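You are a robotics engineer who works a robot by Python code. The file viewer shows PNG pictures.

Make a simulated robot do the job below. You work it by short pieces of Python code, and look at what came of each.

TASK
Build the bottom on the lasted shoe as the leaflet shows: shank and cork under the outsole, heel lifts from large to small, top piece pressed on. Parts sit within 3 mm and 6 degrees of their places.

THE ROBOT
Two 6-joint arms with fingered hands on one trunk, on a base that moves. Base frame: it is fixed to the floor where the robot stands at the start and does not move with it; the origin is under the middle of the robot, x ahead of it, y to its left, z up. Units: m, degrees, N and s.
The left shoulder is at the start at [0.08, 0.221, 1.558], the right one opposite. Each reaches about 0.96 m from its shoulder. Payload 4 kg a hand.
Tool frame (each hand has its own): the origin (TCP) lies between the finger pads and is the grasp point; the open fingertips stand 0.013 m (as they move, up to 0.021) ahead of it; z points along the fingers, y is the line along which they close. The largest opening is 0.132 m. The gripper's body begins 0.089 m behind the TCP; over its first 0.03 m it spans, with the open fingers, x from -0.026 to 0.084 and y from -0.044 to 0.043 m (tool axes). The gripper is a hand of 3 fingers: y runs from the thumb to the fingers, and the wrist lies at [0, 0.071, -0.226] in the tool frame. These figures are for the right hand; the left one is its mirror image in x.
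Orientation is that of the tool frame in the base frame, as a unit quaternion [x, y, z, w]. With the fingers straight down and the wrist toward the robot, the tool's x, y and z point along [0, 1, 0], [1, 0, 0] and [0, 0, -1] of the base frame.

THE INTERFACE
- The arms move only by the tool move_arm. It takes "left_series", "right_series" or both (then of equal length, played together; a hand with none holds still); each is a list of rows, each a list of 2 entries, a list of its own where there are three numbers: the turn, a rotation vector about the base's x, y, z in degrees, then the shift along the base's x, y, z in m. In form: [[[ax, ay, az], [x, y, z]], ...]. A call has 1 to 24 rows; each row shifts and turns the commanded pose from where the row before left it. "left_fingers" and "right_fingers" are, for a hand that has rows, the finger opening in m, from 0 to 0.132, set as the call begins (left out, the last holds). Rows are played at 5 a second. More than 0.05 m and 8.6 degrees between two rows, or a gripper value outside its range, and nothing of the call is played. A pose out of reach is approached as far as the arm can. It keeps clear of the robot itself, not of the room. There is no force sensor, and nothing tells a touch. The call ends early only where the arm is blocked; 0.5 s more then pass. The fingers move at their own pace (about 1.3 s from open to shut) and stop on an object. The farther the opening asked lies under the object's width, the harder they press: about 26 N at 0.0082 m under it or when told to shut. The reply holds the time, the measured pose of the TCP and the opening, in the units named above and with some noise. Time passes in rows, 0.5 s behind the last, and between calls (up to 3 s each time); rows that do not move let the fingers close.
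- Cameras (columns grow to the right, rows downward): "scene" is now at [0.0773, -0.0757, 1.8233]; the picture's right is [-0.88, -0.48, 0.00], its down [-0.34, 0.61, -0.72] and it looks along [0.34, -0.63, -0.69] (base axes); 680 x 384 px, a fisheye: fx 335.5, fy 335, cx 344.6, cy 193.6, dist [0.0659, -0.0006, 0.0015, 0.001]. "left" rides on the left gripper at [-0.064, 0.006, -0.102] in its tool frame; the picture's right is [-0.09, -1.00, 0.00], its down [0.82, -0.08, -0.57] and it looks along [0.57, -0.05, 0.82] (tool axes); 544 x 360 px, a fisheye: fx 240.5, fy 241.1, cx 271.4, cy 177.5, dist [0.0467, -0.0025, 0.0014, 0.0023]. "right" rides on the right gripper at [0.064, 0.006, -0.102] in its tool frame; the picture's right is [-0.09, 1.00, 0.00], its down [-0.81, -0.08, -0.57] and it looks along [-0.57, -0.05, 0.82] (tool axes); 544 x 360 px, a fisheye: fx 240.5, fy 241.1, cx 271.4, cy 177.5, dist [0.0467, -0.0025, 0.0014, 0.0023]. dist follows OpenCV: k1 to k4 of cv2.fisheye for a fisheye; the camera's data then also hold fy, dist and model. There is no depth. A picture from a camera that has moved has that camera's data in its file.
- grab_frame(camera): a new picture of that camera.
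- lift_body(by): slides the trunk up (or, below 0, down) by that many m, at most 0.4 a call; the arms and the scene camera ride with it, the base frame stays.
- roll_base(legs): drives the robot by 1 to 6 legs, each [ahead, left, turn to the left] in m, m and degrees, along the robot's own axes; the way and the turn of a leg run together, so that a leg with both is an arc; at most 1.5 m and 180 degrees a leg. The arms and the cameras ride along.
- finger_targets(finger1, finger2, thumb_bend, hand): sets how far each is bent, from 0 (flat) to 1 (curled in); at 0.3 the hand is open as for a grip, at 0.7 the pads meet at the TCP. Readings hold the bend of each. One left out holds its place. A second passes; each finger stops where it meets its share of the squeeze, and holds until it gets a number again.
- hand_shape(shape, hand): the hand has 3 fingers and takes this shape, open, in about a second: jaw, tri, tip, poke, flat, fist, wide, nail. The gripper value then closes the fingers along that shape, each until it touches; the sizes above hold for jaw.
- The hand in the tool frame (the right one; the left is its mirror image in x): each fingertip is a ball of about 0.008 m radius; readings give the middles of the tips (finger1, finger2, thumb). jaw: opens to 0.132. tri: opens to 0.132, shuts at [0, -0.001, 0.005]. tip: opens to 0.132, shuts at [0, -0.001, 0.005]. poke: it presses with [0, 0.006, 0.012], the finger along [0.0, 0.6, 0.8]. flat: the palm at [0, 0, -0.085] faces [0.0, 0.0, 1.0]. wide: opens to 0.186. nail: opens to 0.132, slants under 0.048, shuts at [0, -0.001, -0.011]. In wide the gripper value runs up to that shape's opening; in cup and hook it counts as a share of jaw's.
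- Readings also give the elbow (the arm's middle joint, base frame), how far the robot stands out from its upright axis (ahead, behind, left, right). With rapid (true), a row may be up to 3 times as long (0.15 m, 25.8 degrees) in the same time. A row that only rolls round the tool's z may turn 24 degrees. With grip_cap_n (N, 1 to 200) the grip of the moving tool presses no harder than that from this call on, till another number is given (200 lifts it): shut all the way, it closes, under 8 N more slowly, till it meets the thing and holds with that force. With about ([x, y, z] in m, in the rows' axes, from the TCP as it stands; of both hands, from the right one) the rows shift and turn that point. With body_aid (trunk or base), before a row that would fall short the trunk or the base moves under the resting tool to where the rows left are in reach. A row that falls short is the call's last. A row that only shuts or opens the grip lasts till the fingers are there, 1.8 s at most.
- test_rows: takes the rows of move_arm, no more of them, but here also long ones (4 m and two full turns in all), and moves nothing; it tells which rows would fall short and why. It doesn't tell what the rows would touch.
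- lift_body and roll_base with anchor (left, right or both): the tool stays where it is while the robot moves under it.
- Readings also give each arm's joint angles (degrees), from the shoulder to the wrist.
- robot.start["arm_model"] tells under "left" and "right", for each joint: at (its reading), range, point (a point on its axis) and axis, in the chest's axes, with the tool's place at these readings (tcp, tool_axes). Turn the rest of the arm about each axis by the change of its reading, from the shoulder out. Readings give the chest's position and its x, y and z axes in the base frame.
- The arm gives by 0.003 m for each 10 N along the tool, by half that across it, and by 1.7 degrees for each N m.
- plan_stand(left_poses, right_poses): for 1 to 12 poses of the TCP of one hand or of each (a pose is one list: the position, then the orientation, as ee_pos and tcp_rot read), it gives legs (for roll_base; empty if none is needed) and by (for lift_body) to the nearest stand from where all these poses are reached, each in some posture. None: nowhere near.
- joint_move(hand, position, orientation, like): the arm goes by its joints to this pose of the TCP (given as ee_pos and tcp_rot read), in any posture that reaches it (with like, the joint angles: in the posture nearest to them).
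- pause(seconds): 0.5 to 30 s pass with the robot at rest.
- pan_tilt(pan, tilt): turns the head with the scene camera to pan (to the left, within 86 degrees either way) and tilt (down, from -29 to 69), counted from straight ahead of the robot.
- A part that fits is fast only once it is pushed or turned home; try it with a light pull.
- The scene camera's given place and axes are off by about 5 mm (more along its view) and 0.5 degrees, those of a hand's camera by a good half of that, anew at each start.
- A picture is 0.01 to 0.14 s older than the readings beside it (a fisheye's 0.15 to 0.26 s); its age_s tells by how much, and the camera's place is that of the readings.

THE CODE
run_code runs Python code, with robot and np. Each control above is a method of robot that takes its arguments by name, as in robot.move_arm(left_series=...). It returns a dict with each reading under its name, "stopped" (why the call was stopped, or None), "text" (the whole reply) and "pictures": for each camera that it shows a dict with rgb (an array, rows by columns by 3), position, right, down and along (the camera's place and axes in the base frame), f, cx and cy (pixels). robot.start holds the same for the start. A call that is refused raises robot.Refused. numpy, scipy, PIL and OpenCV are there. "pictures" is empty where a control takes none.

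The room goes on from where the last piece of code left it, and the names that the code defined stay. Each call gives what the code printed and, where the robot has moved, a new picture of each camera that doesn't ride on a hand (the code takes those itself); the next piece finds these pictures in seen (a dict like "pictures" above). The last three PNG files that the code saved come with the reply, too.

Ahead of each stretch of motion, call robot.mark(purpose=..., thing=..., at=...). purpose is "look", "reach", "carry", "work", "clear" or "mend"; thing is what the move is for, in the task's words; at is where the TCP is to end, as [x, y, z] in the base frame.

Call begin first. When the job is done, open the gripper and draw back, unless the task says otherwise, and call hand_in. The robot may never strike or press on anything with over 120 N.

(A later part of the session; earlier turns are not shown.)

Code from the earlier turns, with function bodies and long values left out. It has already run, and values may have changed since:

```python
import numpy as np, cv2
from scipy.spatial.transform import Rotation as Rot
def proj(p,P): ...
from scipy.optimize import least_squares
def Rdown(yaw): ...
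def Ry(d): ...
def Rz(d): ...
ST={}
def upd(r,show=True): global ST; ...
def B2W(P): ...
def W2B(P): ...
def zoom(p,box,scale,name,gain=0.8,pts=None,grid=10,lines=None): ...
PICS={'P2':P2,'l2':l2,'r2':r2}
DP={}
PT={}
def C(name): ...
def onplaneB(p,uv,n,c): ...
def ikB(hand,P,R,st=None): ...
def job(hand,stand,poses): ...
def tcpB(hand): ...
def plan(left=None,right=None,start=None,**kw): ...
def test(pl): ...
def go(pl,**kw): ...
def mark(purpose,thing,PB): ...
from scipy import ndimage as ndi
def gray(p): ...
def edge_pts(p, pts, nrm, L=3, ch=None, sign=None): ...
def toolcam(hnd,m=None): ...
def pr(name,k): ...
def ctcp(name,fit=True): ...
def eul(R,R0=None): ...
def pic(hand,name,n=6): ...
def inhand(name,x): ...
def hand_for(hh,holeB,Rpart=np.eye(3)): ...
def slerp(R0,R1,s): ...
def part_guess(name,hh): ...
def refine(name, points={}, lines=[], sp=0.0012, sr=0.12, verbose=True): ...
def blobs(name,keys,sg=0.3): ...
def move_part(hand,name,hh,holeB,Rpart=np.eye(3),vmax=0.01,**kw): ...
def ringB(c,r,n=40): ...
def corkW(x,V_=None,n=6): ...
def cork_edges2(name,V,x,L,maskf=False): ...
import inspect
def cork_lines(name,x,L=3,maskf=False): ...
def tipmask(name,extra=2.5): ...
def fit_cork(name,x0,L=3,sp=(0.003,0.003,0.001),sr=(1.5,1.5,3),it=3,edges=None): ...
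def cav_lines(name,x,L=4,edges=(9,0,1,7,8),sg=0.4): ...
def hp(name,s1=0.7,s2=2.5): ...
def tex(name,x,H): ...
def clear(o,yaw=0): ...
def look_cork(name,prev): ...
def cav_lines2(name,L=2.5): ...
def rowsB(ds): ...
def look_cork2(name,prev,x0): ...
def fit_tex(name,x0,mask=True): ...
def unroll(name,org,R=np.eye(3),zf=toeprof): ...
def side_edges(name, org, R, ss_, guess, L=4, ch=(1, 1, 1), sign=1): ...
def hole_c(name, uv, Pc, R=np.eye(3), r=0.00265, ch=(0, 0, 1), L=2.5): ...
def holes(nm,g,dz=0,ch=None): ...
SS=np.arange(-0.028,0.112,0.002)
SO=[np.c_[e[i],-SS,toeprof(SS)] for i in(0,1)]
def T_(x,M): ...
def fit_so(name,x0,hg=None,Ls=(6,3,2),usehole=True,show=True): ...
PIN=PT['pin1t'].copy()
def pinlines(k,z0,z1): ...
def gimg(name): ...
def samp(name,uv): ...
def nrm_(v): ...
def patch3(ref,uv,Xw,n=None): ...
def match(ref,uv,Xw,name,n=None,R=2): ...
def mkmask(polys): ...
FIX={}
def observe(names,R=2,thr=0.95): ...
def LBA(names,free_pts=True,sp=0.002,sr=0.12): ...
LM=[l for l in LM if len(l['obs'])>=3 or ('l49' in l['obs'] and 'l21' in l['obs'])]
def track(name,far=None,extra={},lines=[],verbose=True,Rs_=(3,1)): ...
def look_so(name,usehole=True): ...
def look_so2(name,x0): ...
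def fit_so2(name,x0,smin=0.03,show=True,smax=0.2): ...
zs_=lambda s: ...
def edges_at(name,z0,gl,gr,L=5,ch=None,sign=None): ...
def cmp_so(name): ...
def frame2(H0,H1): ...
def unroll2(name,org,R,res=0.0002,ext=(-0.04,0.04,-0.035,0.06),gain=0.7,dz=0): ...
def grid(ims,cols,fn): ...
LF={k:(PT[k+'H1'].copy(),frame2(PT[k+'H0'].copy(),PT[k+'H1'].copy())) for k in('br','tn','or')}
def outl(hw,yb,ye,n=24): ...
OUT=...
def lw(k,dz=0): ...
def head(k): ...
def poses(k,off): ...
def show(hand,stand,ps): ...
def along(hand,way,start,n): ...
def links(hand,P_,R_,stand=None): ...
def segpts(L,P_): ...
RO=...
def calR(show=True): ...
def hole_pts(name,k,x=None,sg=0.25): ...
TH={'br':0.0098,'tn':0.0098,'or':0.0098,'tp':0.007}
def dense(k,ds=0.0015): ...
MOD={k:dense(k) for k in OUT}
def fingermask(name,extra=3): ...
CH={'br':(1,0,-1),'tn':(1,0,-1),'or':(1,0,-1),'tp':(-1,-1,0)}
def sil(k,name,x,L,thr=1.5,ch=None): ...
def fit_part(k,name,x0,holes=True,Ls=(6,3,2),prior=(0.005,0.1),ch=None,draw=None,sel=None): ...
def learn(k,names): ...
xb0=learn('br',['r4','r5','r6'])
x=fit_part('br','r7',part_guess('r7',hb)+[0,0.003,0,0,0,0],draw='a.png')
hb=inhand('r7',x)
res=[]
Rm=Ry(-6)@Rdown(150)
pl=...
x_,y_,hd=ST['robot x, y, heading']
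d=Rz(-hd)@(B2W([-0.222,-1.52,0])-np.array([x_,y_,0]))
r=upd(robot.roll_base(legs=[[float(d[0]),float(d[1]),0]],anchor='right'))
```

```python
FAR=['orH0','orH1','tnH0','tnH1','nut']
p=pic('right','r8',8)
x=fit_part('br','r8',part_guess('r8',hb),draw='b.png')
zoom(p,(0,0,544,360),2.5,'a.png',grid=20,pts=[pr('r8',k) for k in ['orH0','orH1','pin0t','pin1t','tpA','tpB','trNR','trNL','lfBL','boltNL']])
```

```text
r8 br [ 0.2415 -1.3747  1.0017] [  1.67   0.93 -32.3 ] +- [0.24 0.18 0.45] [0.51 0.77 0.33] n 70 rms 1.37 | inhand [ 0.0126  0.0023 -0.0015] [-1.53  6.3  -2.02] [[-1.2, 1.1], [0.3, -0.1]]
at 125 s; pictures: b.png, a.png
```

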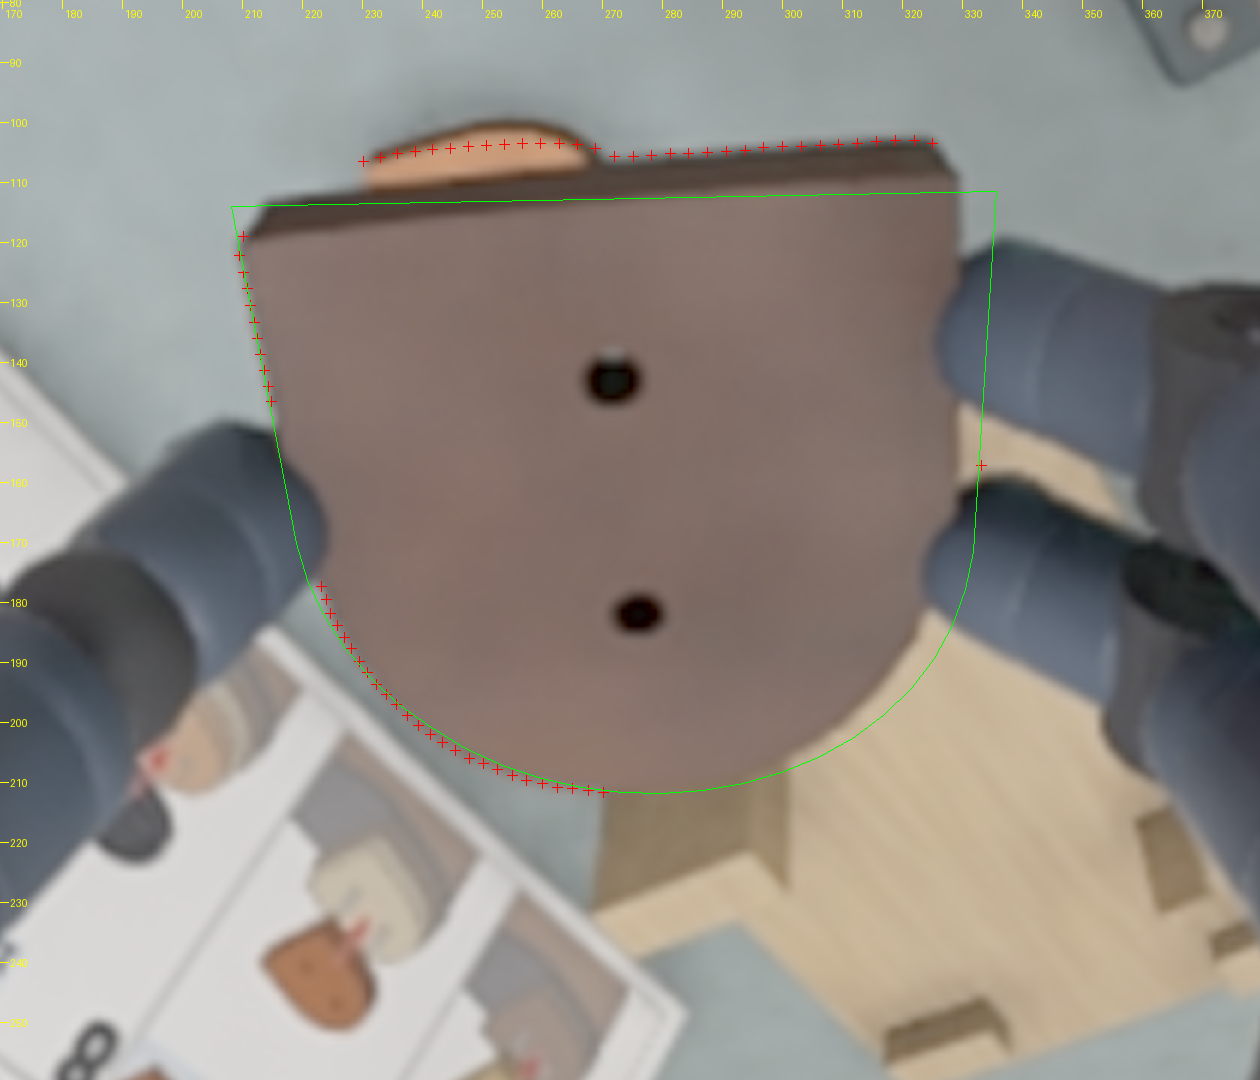

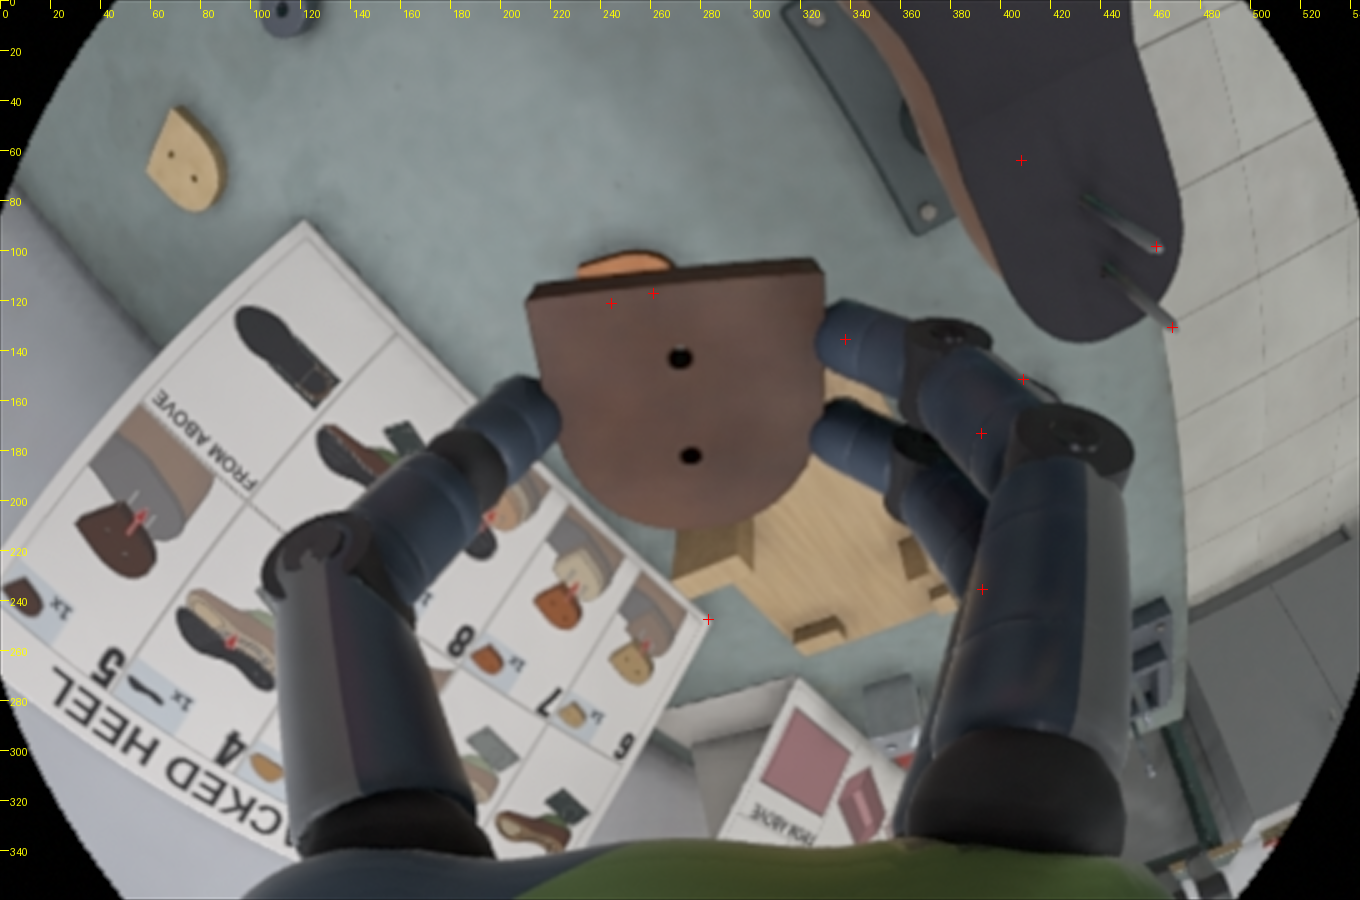

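```python
def sil(k,name,x,L,thr=3,ch=None):
    c=C(name); R_=Rot.from_rotvec(x[3:6]).as_matrix(); A,N=MOD[k]; A=A.copy(); o=(W2B(c['position'])-x[:3])@R_
    A[((o-A)*N).sum(1)>0,2]=-TH[k]
    uv=proj(c,B2W(T_(x,A))); tg=np.c_[-N[:,1],N[:,0],N[:,2]]; d=proj(c,B2W(T_(x,A+tg*0.0005)))-uv; d/=np.linalg.norm(d,axis=1)[:,None]; n=np.c_[d[:,1],-d[:,0]]
    n*=np.sign(((proj(c,B2W(T_(x,A+N*0.0005)))-uv)*n).sum(1))[:,None]
    q,st=edge_pts(LIN(name),uv,n,L); ok=(st>thr)&fingermask(name)(uv)
    return A,q,n,ok
def LIN(name): return PICS[name]
MOD={k:dense(k) for k in OUT}; learn('br',['r5','r6'])
def from_holes(k,name,hh,w=7):
    x=part_guess(name,hh); HL_=np.array([[0,0.024,0],[0,0,0.]]); g=ndi.gaussian_filter(gray(PICS[name]),2); hs=[]
    for uv in proj(C(name),B2W(T_(x,HL_))):
        u,v=np.round(uv).astype(int); sub=g[v-w:v+w+1,u-w:u+w+1]; i,j=np.unravel_index(np.argmin(sub),sub.shape); hs.append((u-w+j,v-w+i))
    return least_squares(lambda y:np.r_[((proj(C(name),B2W(T_(y,HL_)))-hs)/0.5).ravel(),(y-x)/np.array([0.003,0.003,0.0007,0.01,0.01,0.02])],x,x_scale=0.001).x
for nm in('r6','r7','r8'):
    x=fit_part('br',nm,from_holes('br',nm,hb) if nm!='r6' else xb0,Ls=(3,2,2),draw='b.png')
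hb=inhand('r8',x)
pts={'pin0t':(np.array([469.3,130.7]),0.6),'pin1t':(np.array([463.0,99.0]),0.6)}
zoom(PICS['r8'],(420,65,490,145),10,'a.png',gain=0.6,pts=[pr('r8','pin0t'),pr('r8','pin1t')]+list(proj(C('r8'),B2W(np.array([[*PIN[:2],0.943],[*PT['pin0t'][:2],0.943]])))))
```

```text
r5 bottom-edge offset mm -0.05 top-edge 0.22
r6 bottom-edge offset mm -0.0 top-edge 0.21
[-0.1 -0.1 -0.1 -0.2 -0.3 -0.2 -0.2 -0.2 -0.2 -0.2 -0.2 -0.1 -0.   0.  -0.  -0.   0.  -0.  -0.1 -0.2 -0.3 -0.4 -0.4 -0.4 -0.4 -0.4 -0.3 -0.2 -0.2 -0.1 -0.1
  0.   0.1  0.3  0.4  0.5  0.6  0.8  0.8  0.9  0.9  1.   1.   1.   1.   1.   1.   0.9  0.7  0.6  0.5  0.4  0.4  0.6  0.8  0.9  0.9  1.   1.   1.   1.   0.9
  0.8  0.8  0.7  0.6  0.5  0.3  0.2  0.1 -0.1 -0.1 -0.2 -0.3 -0.3 -0.4 -0.3  0.   0.2 -0.1 -0.4 -0.3 -0.1  0.1  0.3  0.2  0.  -0.  -0.  -0.   0.1  0.3  0.3
  0.3  0.3  0.3  0.3  0.3  0.3  0.2  0.1  0.1  0.2  0.3  0.3  0.3  0.   0.   0.   0.   0.   0.   0.   0.   0.   0.   0.   0.   0.   0.   0.   0.   0.   0.
  0.   0.   0.   0.   0.   0.   0.   0.   0.   0.  -0.1 -0.1 -0.1 -0.1]
r6 br [ 0.3506 -1.4439  0.8083] [  0.33   0.38 -97.34] +- [0.08 0.09 0.19] [0.36 0.36 0.17] n 137 rms 0.5 | inhand [ 0.0083 -0.0007  0.005 ] [-0.15  0.6  -0.36] [[-0.2, -0.1], [-0.3, 0.1]]
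r7 br [ 0.3491 -1.4414  0.8309] [ -1.78  -0.78 -97.03] +- [0.1  0.09 0.29] [0.37 0.37 0.18] n 100 rms 0.46 | inhand [0.01   0.0034 0.0035] [-0.75 -1.31 -0.08] [[-0.1, -0.2], [-0.1, 0.1]]
r8 br [ 0.2438 -1.3726  0.9967] [  1.19  -5.5  -30.22] +- [0.11 0.08 0.25] [0.31 0.34 0.18] n 96 rms 0.42 | inhand [0.0099 0.0019 0.0037] [-0.23  0.09  0.14] [[-0.1, 0.0], [-0.0, 0.1]]
at 125 s; pictures: b.png, a.png
```

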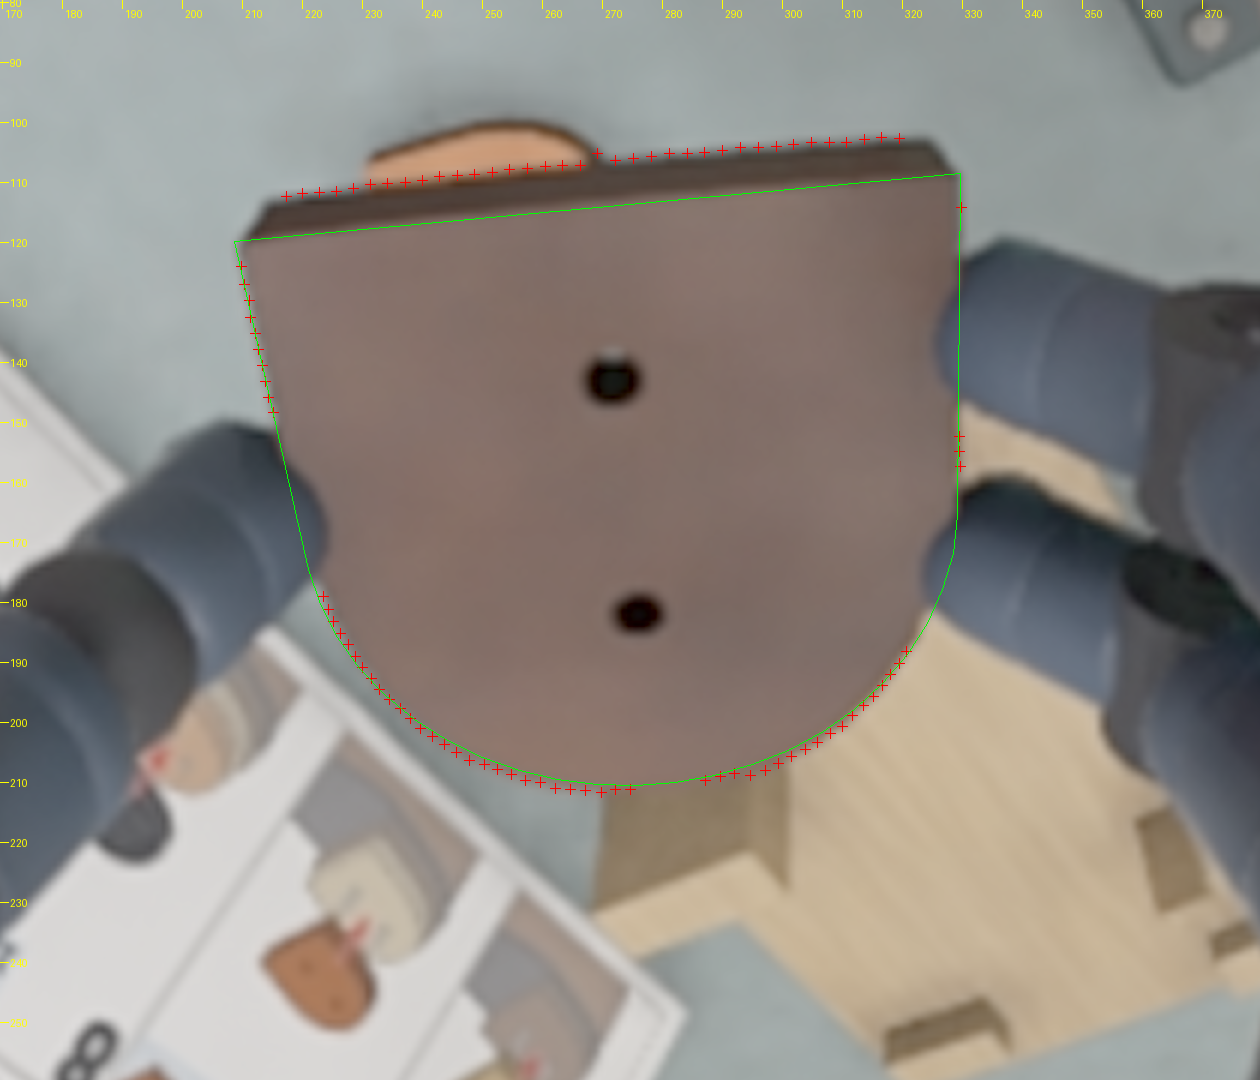

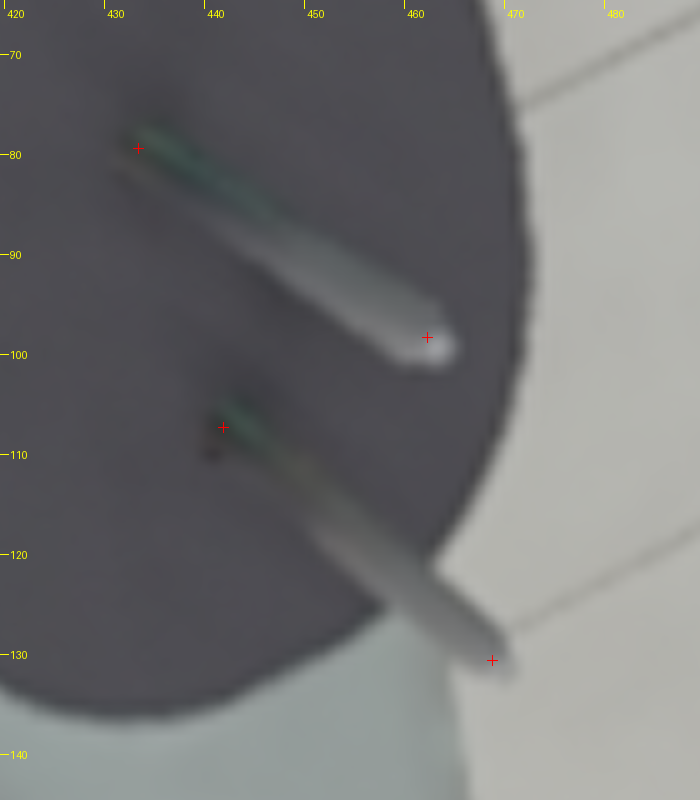

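```python
Pq,Rq=hand_for(hb,PIN+[0,0,0.0098+0.021]); print(Pq,eul(Rq,Rdown(180)))
mark('carry','brown heel lift',Pq-[0,0,0.056])
P0,R0=tcpB('right')
r=go(plan(right=[((0.19,-1.34,1.018),slerp(R0,Rq,0.6)),(Pq,Rq)],vmax=0.03))
p=pic('right','r9',8)
x=fit_part('br','r9',from_holes('br','r9',hb),Ls=(3,2,2),draw='b.png')
zoom(p,(0,0,544,360),2.5,'a.png',grid=20,gain=0.6,pts=[pr('r9',k) for k in ['orH0','orH1','pin0t','pin1t','tpA','tpB','trNR','trNL','lfBL','lfBR','boltNL']])
```

```text
[ 0.1409 -1.3229  1.0142] [ 0.23 -0.09 -0.14]
right rows 5 max [7.902 0.031] min margin 14.8 end q [ -62.   18.    0.  103.  -35.  -98. -130.]
stopped: None | t 126.9 | base [0.3565, -1.4907, 22.7] | chest [0.3632, -1.4868, 1.4415]
  left [0.5104, -0.8129, 1.0593] [0.984, 0.173, 0.052, -0.008] w 0.0698 q [44.0, 12.9, 0.0, 119.3, -22.7, -97.2, -144.4]
  right [0.6268, -1.1743, 1.0142] [0.829, -0.56, -0.004, -0.003] w 0.0529 q [-62.3, 17.6, 0.0, 103.9, -35.1, -98.3, -129.4]
  B right [ 0.1413 -1.3236  1.0142] [[0.0116, 0.0356, 0.0059], [-0.0126, 0.0349, 0.0041], [0.0002, -0.0336, 0.0035]]
r9 br [ 0.1397 -1.3337  1.0104] [0.19 0.29 0.02] +- [0.09 0.11 0.29] [0.33 0.35 0.19] n 92 rms 0.52 | inhand [0.01   0.0018 0.0035] [-0.38  0.29  0.15] [[-0.1, -0.0], [-0.1, 0.2]]
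at 127 s; pictures: scene, b.png, a.png
```

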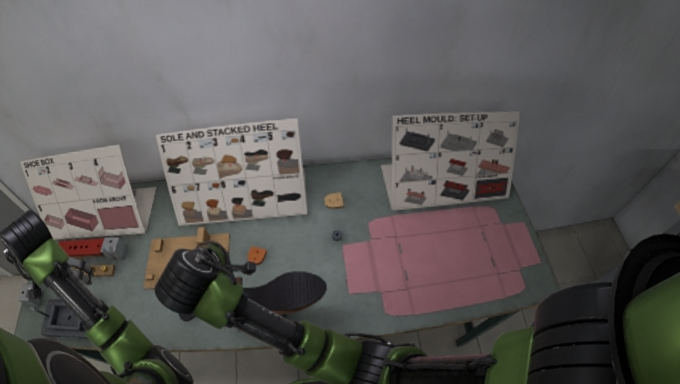

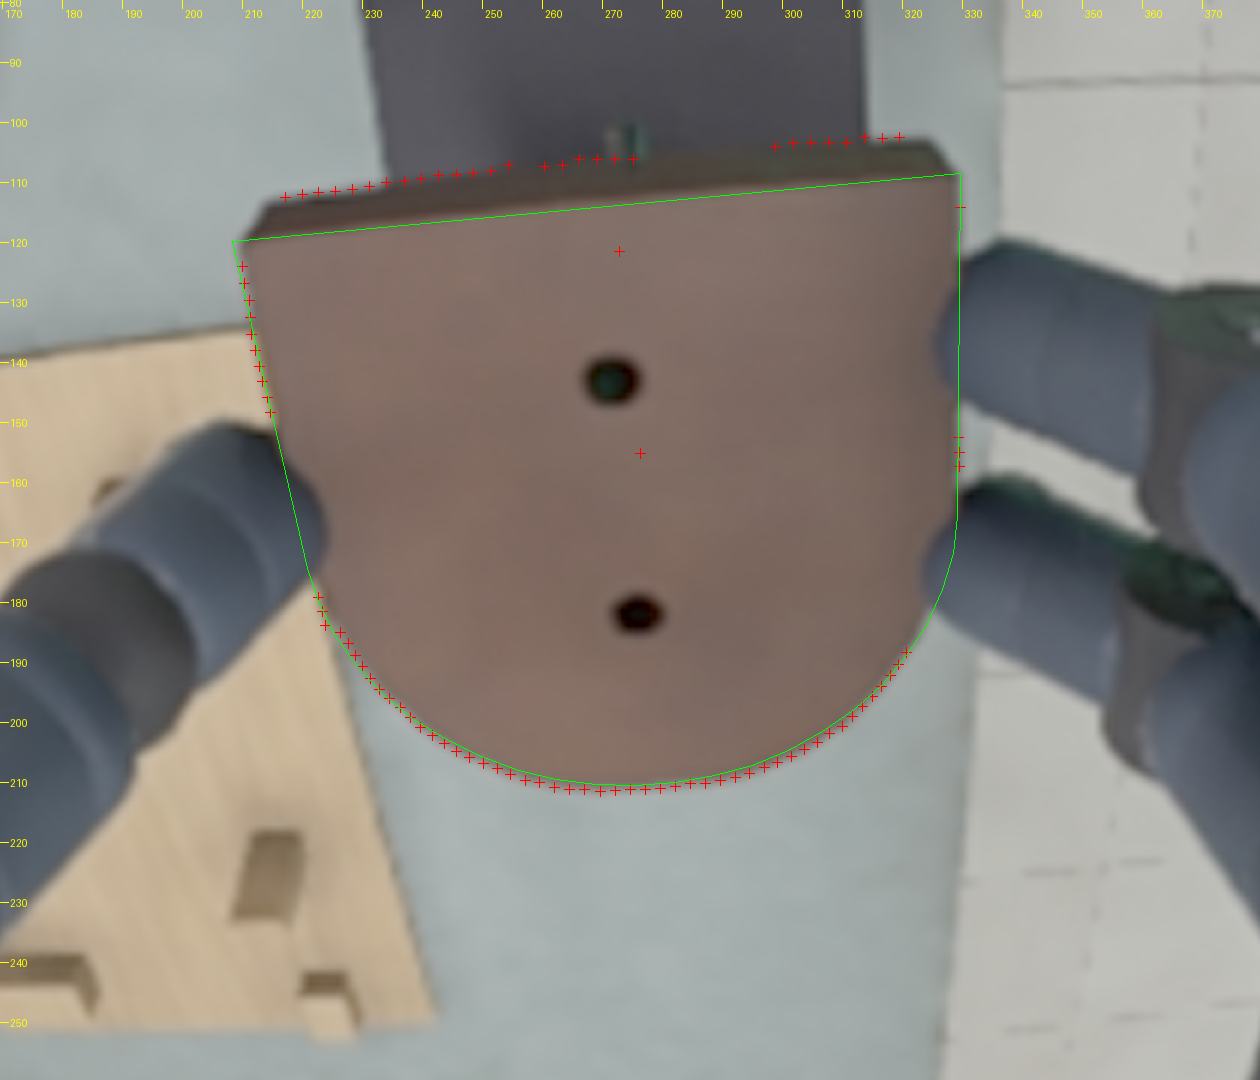

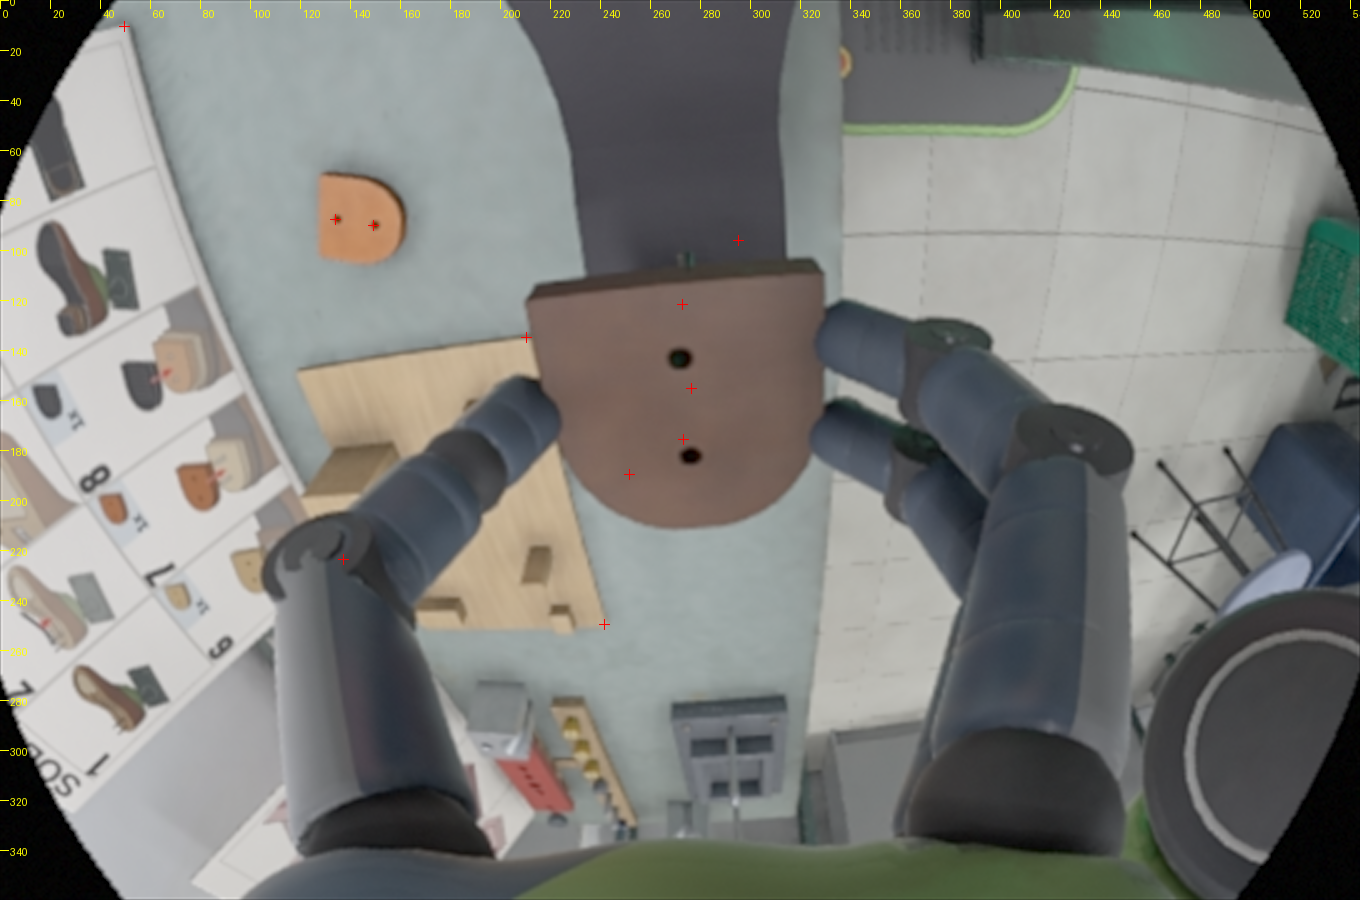

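```python
LX=np.array([W2B(l['X']) for l in LM]); m_=(LX[:,0]>0.44)&(LX[:,1]>-1.5)&(LX[:,2]>0.82)&(np.abs(LX[:,0]-0.44-(LX[:,2]-0.8)*0.58)<0.012)
cf=np.linalg.lstsq(np.c_[np.ones(m_.sum()),LX[m_,1]+1.4,LX[m_,2]-0.8],LX[m_,0],rcond=None)[0]; print(cf,m_.sum(),(LX[m_,0]-np.c_[np.ones(m_.sum()),LX[m_,1]+1.4,LX[m_,2]-0.8]@cf).std())
NLF=np.array([1,-cf[1],-cf[2]]); CLF=cf[0]+1.4*cf[1]-0.8*cf[2]; NLFW=B2W(NLF/np.linalg.norm(NLF))
for l,k in zip(LM,m_):
    if k: l['n']=NLFW
LML=LM
m9=mkmask([[(22,70),(50,40),(85,130),(110,200),(95,260),(50,310),(12,280),(10,120)]]); m9b=mkmask([[(115,60),(200,60),(200,140),(150,190),(115,190)],[(175,240),(210,212),(250,225),(320,262),(322,330),(195,330)]]); m9c=mkmask([[(345,85),(520,60),(535,100),(535,215),(470,240),(455,160),(400,118),(345,112)],[(335,200),(360,225),(365,280),(335,320)]])
g9=gray(PICS['r9']).astype(np.float32); LM=[]; c=C('r9')
for mm,kind,cnt in((m9,'leaf',45),(m9b,'table',35),(m9c,'far',25)):
    for uv in cv2.goodFeaturesToTrack(g9,cnt,0.004,8,mask=mm,blockSize=5)[:,0].astype(float):
        if kind=='leaf': X=B2W(onplaneB(c,uv[None],NLF,CLF)[0]); n=NLFW
        elif kind=='table': X=B2W(onplaneB(c,uv[None],(0,0,1),0.808)[0]); n=np.array([0,0,1.])
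        else: X=B2W(onplaneB(c,uv[None],(0,0,1),0.0 if uv[0]<470 else 0.2)[0]); n=np.array([0,0,1.]) if uv[0]<440 else None
        LM.append(dict(uv=uv,X=X,n=n,ref='r9',kind=kind))
def observe(ref,names,R=2,thr=0.95):
    for l in LM:
        l.setdefault('obs',{}); l['obs'][ref]=(l['uv'],np.eye(2))
        for nm in names:
            l['obs'].pop(nm,None); cc=C(nm); v=l['X']-cc['position']
            if v@cc['along']<0.2*np.linalg.norm(v): continue
            m=match(ref,l['uv'],l['X'],nm,l['n'],R)
            if m is not None and m[1]>thr and np.linalg.norm(m[0]-proj(cc,l['X'])[0])<R+1.5:
                w,U=np.linalg.eigh(m[2]); sg=np.sqrt(0.1**2+(1.002-m[1])*0.25/np.maximum(w,1e-6)); l['obs'][nm]=(m[0],(U/sg).T*0.08)
src=inspect.getsource(LBA).replace("def LBA(names,","def LBA(names,ref,").replace("'l48'","ref"); exec(src)
xs0=np.r_[PIN[:2],0.9428,np.radians([-1.2,0,-0.3])]
def sole_lines(name,smin=0.005,smax=0.07,L=3,sg=0.6):
    c=C(name); out=[]; fm=fingermask(name)
    for i in(0,1):
        A=T_(xs0,SO[i]); uv=proj(c,B2W(A)); d=np.gradient(ndi.gaussian_filter1d(uv,1.5,axis=0,mode='nearest'),axis=0); d/=np.linalg.norm(d,axis=1)[:,None]; n=np.c_[d[:,1],-d[:,0]]
        n*=np.sign(((proj(c,B2W(A+[0.001*(1 if i else -1),0,0]))-uv)*n).sum(1))[:,None]
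        q,st=edge_pts(PICS[name],uv,n,L,ch=(1,1,0),sign=1); ok=(st>15)&(SS>smin)&(SS<smax)&fm(uv); out.append((A[ok],q[ok],n[ok],sg))
    return out
pts8={'pin0t':(np.array([469.6,131.0]),0.4),'pin1t':(np.array([463.0,99.2]),0.35)}; pts8.update(blobs('r8',['tnH0','tnH1','nut'])); refine('r8',pts8,sp=0.002)
pts9=blobs('r9',['orH0','orH1']); refine('r9',pts9,sole_lines('r9'),sp=0.002); refine('r9',pts9,sole_lines('r9',L=2),sp=0.002)
FIX['r8']=(pts8,[]); FIX['r9']=(pts9,sole_lines('r9',L=2,sg=1.2)); FIX['r4']=(RO['r4'],[]); FIX['l57']=({'pin0t':(pr('l57','pin0t'),0.4),'pin1t':(pr('l57','pin1t'),0.4),**blobs('l57',['orH0','orH1','brH0','brH1'])},[])
NM=['r9','r8','r4','l57','l48','l42']
observe('r9',NM[1:],4,0.88); LBA(NM,'r9'); observe('r9',NM[1:],1,0.93); LBA(NM,'r9')
x9=fit_part('br','r9',from_holes('br','r9',hb),Ls=(3,2,2)); print((x9[:3]-PIN)*1000)
zoom(PICS['r9'],(255,88,295,115),24,'a.png',gain=0.55,lines=[proj(C('r9'),B2W(ringB([*PIN[:2],0.943],0.002)))]+[proj(C('r9'),B2W(np.array([[PIN[0]+d_,PIN[1],z_] for z_ in(0.943,0.96)]))) for d_ in(-0.002,0.002)],grid=5)
```

```text
[ 0.4454 -0.0022  0.5809] 22 0.0008161311642155244
r8 shift B mm [ 0.4  -0.75  0.06] +- [0.58 0.64 0.47] rot [-0.01 -0.   -0.01]
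    {'pin0t': [-0.2, 0.2], 'pin1t': [0.1, -0.1], 'tnH0': [-0.0, -0.0], 'tnH1': [0.0, 0.0]} []
r9 shift B mm [ 0.41  1.79 -0.75] +- [0.29 0.5  0.37] rot [-0.06 -0.13 -0.26]
    {'orH0': [-0.0, -0.1], 'orH1': [-0.1, -0.0]} [0.0, -0.0]
r9 shift B mm [ 0.44  1.81 -0.66] +- [0.29 0.52 0.37] rot [-0.07 -0.12 -0.26]
    {'orH0': [-0.0, -0.2], 'orH1': [-0.1, -0.0]} [-0.0, 0.0]
rms 0.51
r9 58 shift [0.52 0.52 0.39] +- [0.26 0.45 0.49] rot [-0.08 -0.07  0.02] moved [ 0.09 -1.29  1.05]
r8 43 shift [ 0.2  -0.55 -0.03] +- [0.43 0.39 0.35] rot [ 0.   -0.04  0.  ] moved [-0.2   0.19 -0.08]
r4 23 shift [ 0.49  0.52 -0.02] +- [0.29 0.28 0.29] rot [0.09 0.   0.04] moved [ 0.05 -0.07 -0.03]
l57 23 shift [-0.12 -0.79 -1.76] +- [0.31 0.55 0.66] rot [-0.09 -0.09  0.02] moved [ 0.13 -0.42 -0.28]
l48 7 shift [0.1  0.91 0.15] +- [0.34 0.3  0.42] rot [ 0.08 -0.02  0.11] moved [0.07 0.08 0.06]
l42 13 shift [-0.35 -0.19 -3.74] +- [0.24 0.27 0.35] rot [-0.08 -0.11  0.04] moved [-0.02 -0.07 -0.19]
rms 0.35
r9 54 shift [0.54 0.57 0.4 ] +- [0.27 0.45 0.49] rot [-0.08 -0.06  0.01] moved [0.02 0.05 0.02]
r8 40 shift [ 0.17 -0.55 -0.05] +- [0.44 0.39 0.35] rot [ 0.   -0.05  0.  ] moved [-0.03  0.   -0.02]
r4 20 shift [ 0.49  0.51 -0.01] +- [0.29 0.28 0.29] rot [0.09 0.   0.04] moved [-0.01 -0.    0.  ]
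l57 21 shift [-0.12 -0.76 -1.73] +- [0.31 0.55 0.66] rot [-0.09 -0.09  0.02] moved [0.   0.02 0.02]
l48 6 shift [0.09 0.9  0.14] +- [0.34 0.3  0.42] rot [ 0.08 -0.02  0.11] moved [-0.01 -0.   -0.02]
l42 13 shift [-0.36 -0.18 -3.73] +- [0.24 0.27 0.35] rot [-0.08 -0.11  0.04] moved [-0.01  0.01  0.  ]
r9 br [ 0.1404 -1.3333  1.0107] [0.11 0.23 0.04] +- [0.09 0.11 0.29] [0.33 0.35 0.19] n 92 rms 0.52 | inhand [0.01   0.0018 0.0035] [-0.38  0.29  0.15] [[-0.1, -0.0], [-0.1, 0.2]]
[ 1.4216 -0.5082 31.0698]
at 127 s; pictures: a.png
```

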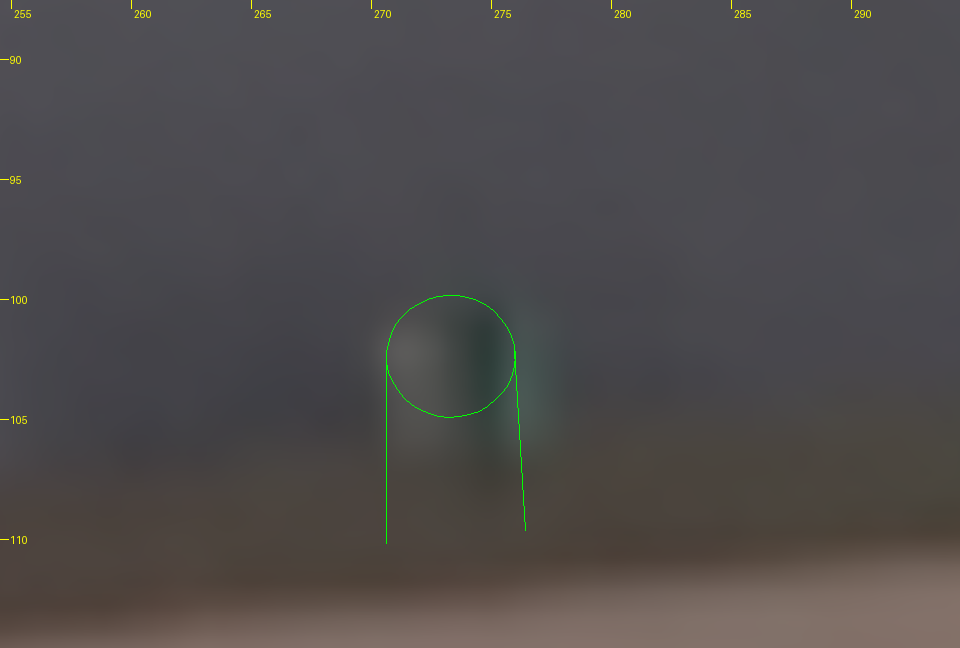

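```python
LM=[l for l in LM if len(l['obs'])>=2]; LMR=LM
hb=inhand('r9',x9)
def look_lift(k,name,hh,far,holes=True,hand='right',sole=True):
    p=pic(hand,name,8); DP[name]=np.zeros(6); track(name,far=far,verbose=not sole)
    if sole: track(name,far=far,lines=sole_lines(name,L=3,sg=1.2),Rs_=(2,1))
    x=fit_part(k,name,from_holes(k,name,hh) if holes else part_guess(name,hh),holes=holes,Ls=(3,2,2),draw='b.png')
    print('  tcp',ctcp(name)[0],'bottom of H1 - pin mm',((T_(x,[[0,0,-TH[k]]])[0]-PIN)*1000).round(1),' H0',((T_(x,[[0,0.024,-TH[k]]])[0]-PIN-[0,0.024,0])*1000).round(1)); return x
r=move_part('right','r9',hb,PIN+[-0.0002,0,0.0098+0.0035],vmax=0.007)
x10=look_lift('br','r10',hb,['orH0','orH1'])
```

```text
delta mm [ -1.6   0.5 -17.8] rot [-0.11 -0.23 -0.04]
right rows 3 max [0.085 0.006] min margin 17.6 end q [ -62.   16.    0.  102.  -35.  -95. -128.]
stopped: None | t 128.0 | base [0.3565, -1.4907, 22.7] | chest [0.3632, -1.4869, 1.4415]
  left [0.5103, -0.813, 1.0593] [0.984, 0.173, 0.052, -0.008] w 0.0698 q [44.0, 12.9, 0.0, 119.3, -22.7, -97.2, -144.4]
  right [0.6255, -1.1741, 0.9974] [0.828, -0.561, -0.001, -0.004] w 0.0529 q [-62.7, 16.3, 0.0, 102.5, -35.5, -96.1, -127.7]
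  B right [ 0.1401 -1.3229  0.9974] [[0.0116, 0.0356, 0.0059], [-0.0126, 0.0349, 0.0041], [0.0002, -0.0336, 0.0035]]
r10 51 pts shift [ 0.31 -0.41  1.03] +- [0.13 0.21 0.29] rot [-0.03 -0.09  0.05] rms 0.38
r10 br [ 0.1387 -1.334   0.9941] [ 0.18 -0.11 -0.03] +- [0.08 0.12 0.26] [0.3  0.35 0.19] n 87 rms 0.36 | inhand [0.0099 0.0019 0.0038] [-0.14  0.33  0.17] [[-0.0, -0.1], [-0.1, 0.1]]
  tcp [ 0.1406 -1.3241  0.9979] bottom of H1 - pin mm [-0.2 -1.2  4.6]  H0 [-0.2 -1.2  4.7]
at 128 s; pictures: scene, b.png
```

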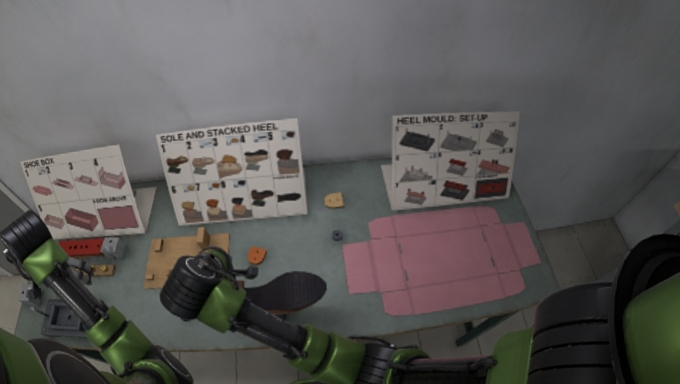

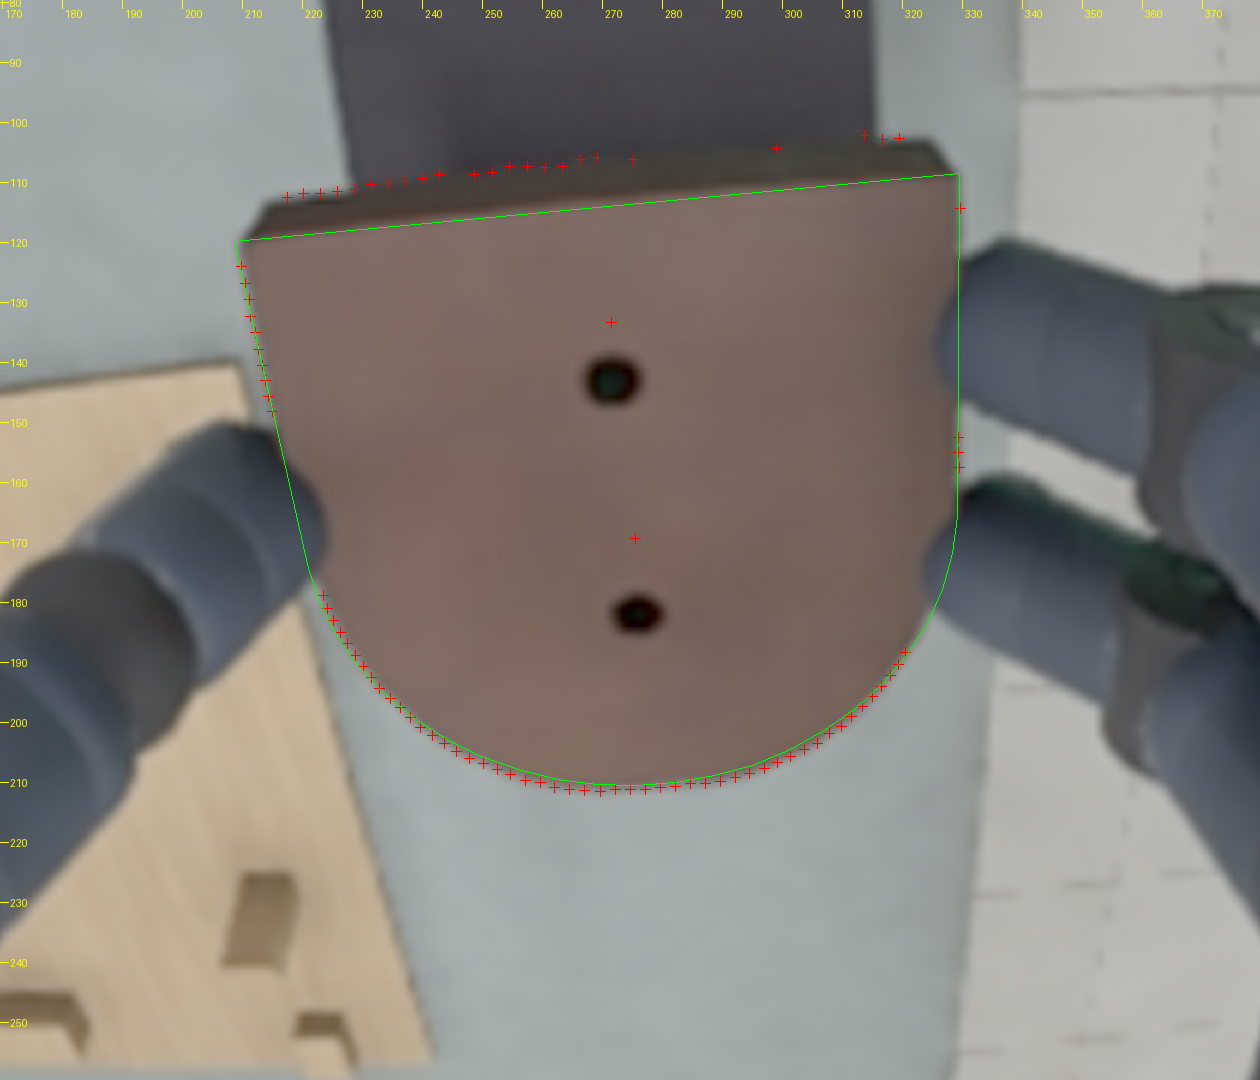

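```python
r=go({'right_series':rowsB([(0,1.1,-2.2),(0,0,-2.6),(0,0,-2.4)])})
x11=look_lift('br','r11',hb,['orH0','orH1'])
```

```text
stopped: None | t 128.9 | base [0.3565, -1.4907, 22.7] | chest [0.3633, -1.4869, 1.4415]
  left [0.5104, -0.813, 1.0593] [0.984, 0.173, 0.052, -0.008] w 0.0698 q [44.0, 12.9, 0.0, 119.4, -22.7, -97.2, -144.4]
  right [0.6256, -1.1726, 0.9901] [0.829, -0.559, -0.001, -0.004] w 0.0529 q [-62.8, 16.2, 0.0, 101.6, -35.5, -95.3, -127.0]
  B right [ 0.1408 -1.3216  0.9901] [[0.0116, 0.0356, 0.0059], [-0.0126, 0.0349, 0.0041], [0.0002, -0.0336, 0.0035]]
r11 50 pts shift [-0.57 -0.37  1.34] +- [0.13 0.21 0.3 ] rot [-0.02 -0.11 -0.13] rms 0.41
r11 br [ 0.1383 -1.3324  0.9874] [ 0.39 -0.1  -0.06] +- [0.08 0.12 0.26] [0.29 0.35 0.2 ] n 86 rms 0.55 | inhand [0.0099 0.0019 0.0038] [0.06 0.33 0.1 ] [[-0.1, -0.1], [-0.1, 0.0]]
  tcp [ 0.1402 -1.3225  0.9913] bottom of H1 - pin mm [-0.6  0.5 -2.1]  H0 [-0.6  0.5 -1.9]
at 129 s; pictures: scene, b.png
```

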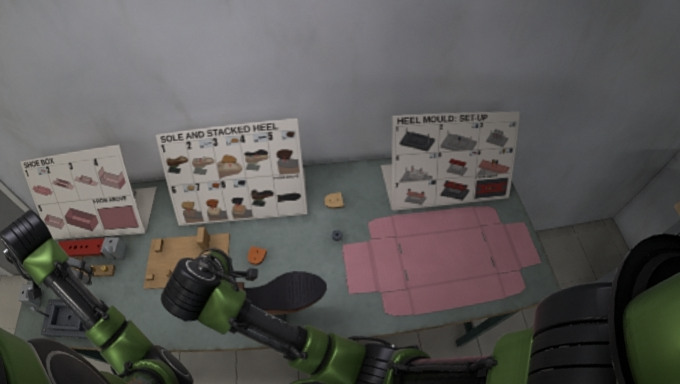

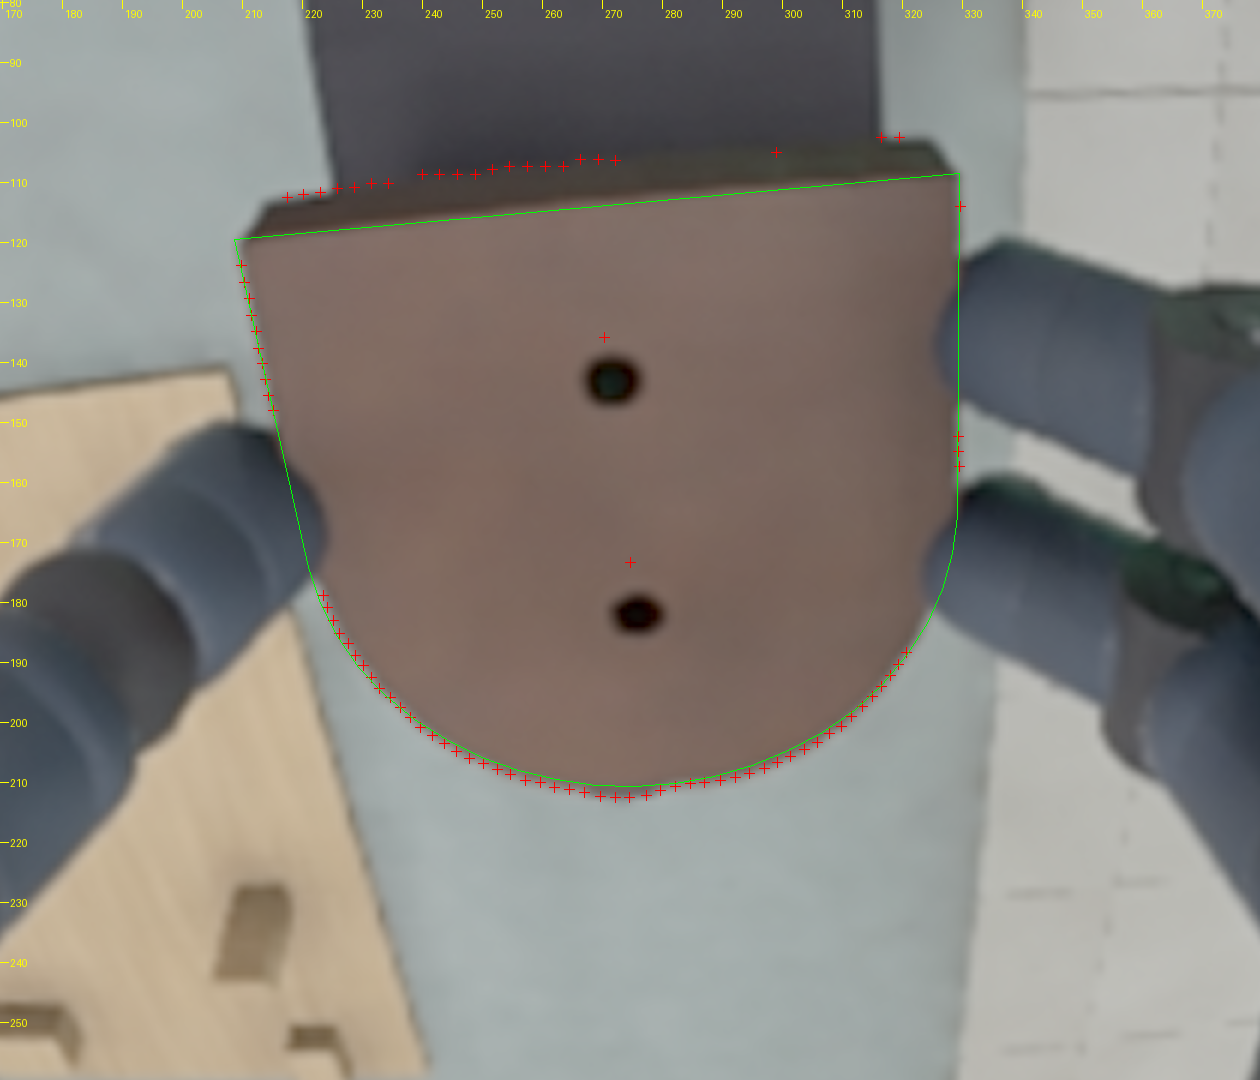

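```python
r=go({'right_series':rowsB([(0.4,-0.4,-2.5),(0,0,-3.5),(0,0,-4),(0,0,-4)])})
x12=look_lift('br','r12',hb,['orH0','orH1'],holes=False)
```

```text
stopped: None | t 130.2 | base [0.3565, -1.4907, 22.7] | chest [0.3632, -1.4872, 1.4405]
  left [0.5106, -0.8129, 1.0592] [0.984, 0.173, 0.052, -0.008] w 0.0698 q [44.0, 12.9, 0.0, 119.4, -22.7, -97.2, -144.4]
  right [0.6253, -1.1739, 0.9756] [0.828, -0.561, -0.001, -0.006] w 0.0529 q [-63.0, 15.3, 0.0, 100.3, -35.5, -93.6, -125.6]
  B right [ 0.14   -1.3227  0.9756] [[0.0119, 0.0353, 0.004], [-0.0121, 0.0345, 0.0045], [0.0002, -0.0336, 0.0035]]
r12 47 pts shift [-0.21  0.54  0.98] +- [0.12 0.22 0.3 ] rot [-0.07  0.    0.08] rms 0.59
r12 br [ 0.1383 -1.3327  0.9726] [ 0.16 -0.04  0.33] +- [0.17 0.13 0.33] [0.4  0.54 0.24] n 79 rms 0.44 | inhand [0.0099 0.0012 0.0038] [-0.21  0.46  0.56] None
  tcp [ 0.1396 -1.3227  0.9764] bottom of H1 - pin mm [ -0.6   0.2 -16.9]  H0 [ -0.7   0.2 -16.8]
at 130 s; pictures: scene, b.png
```

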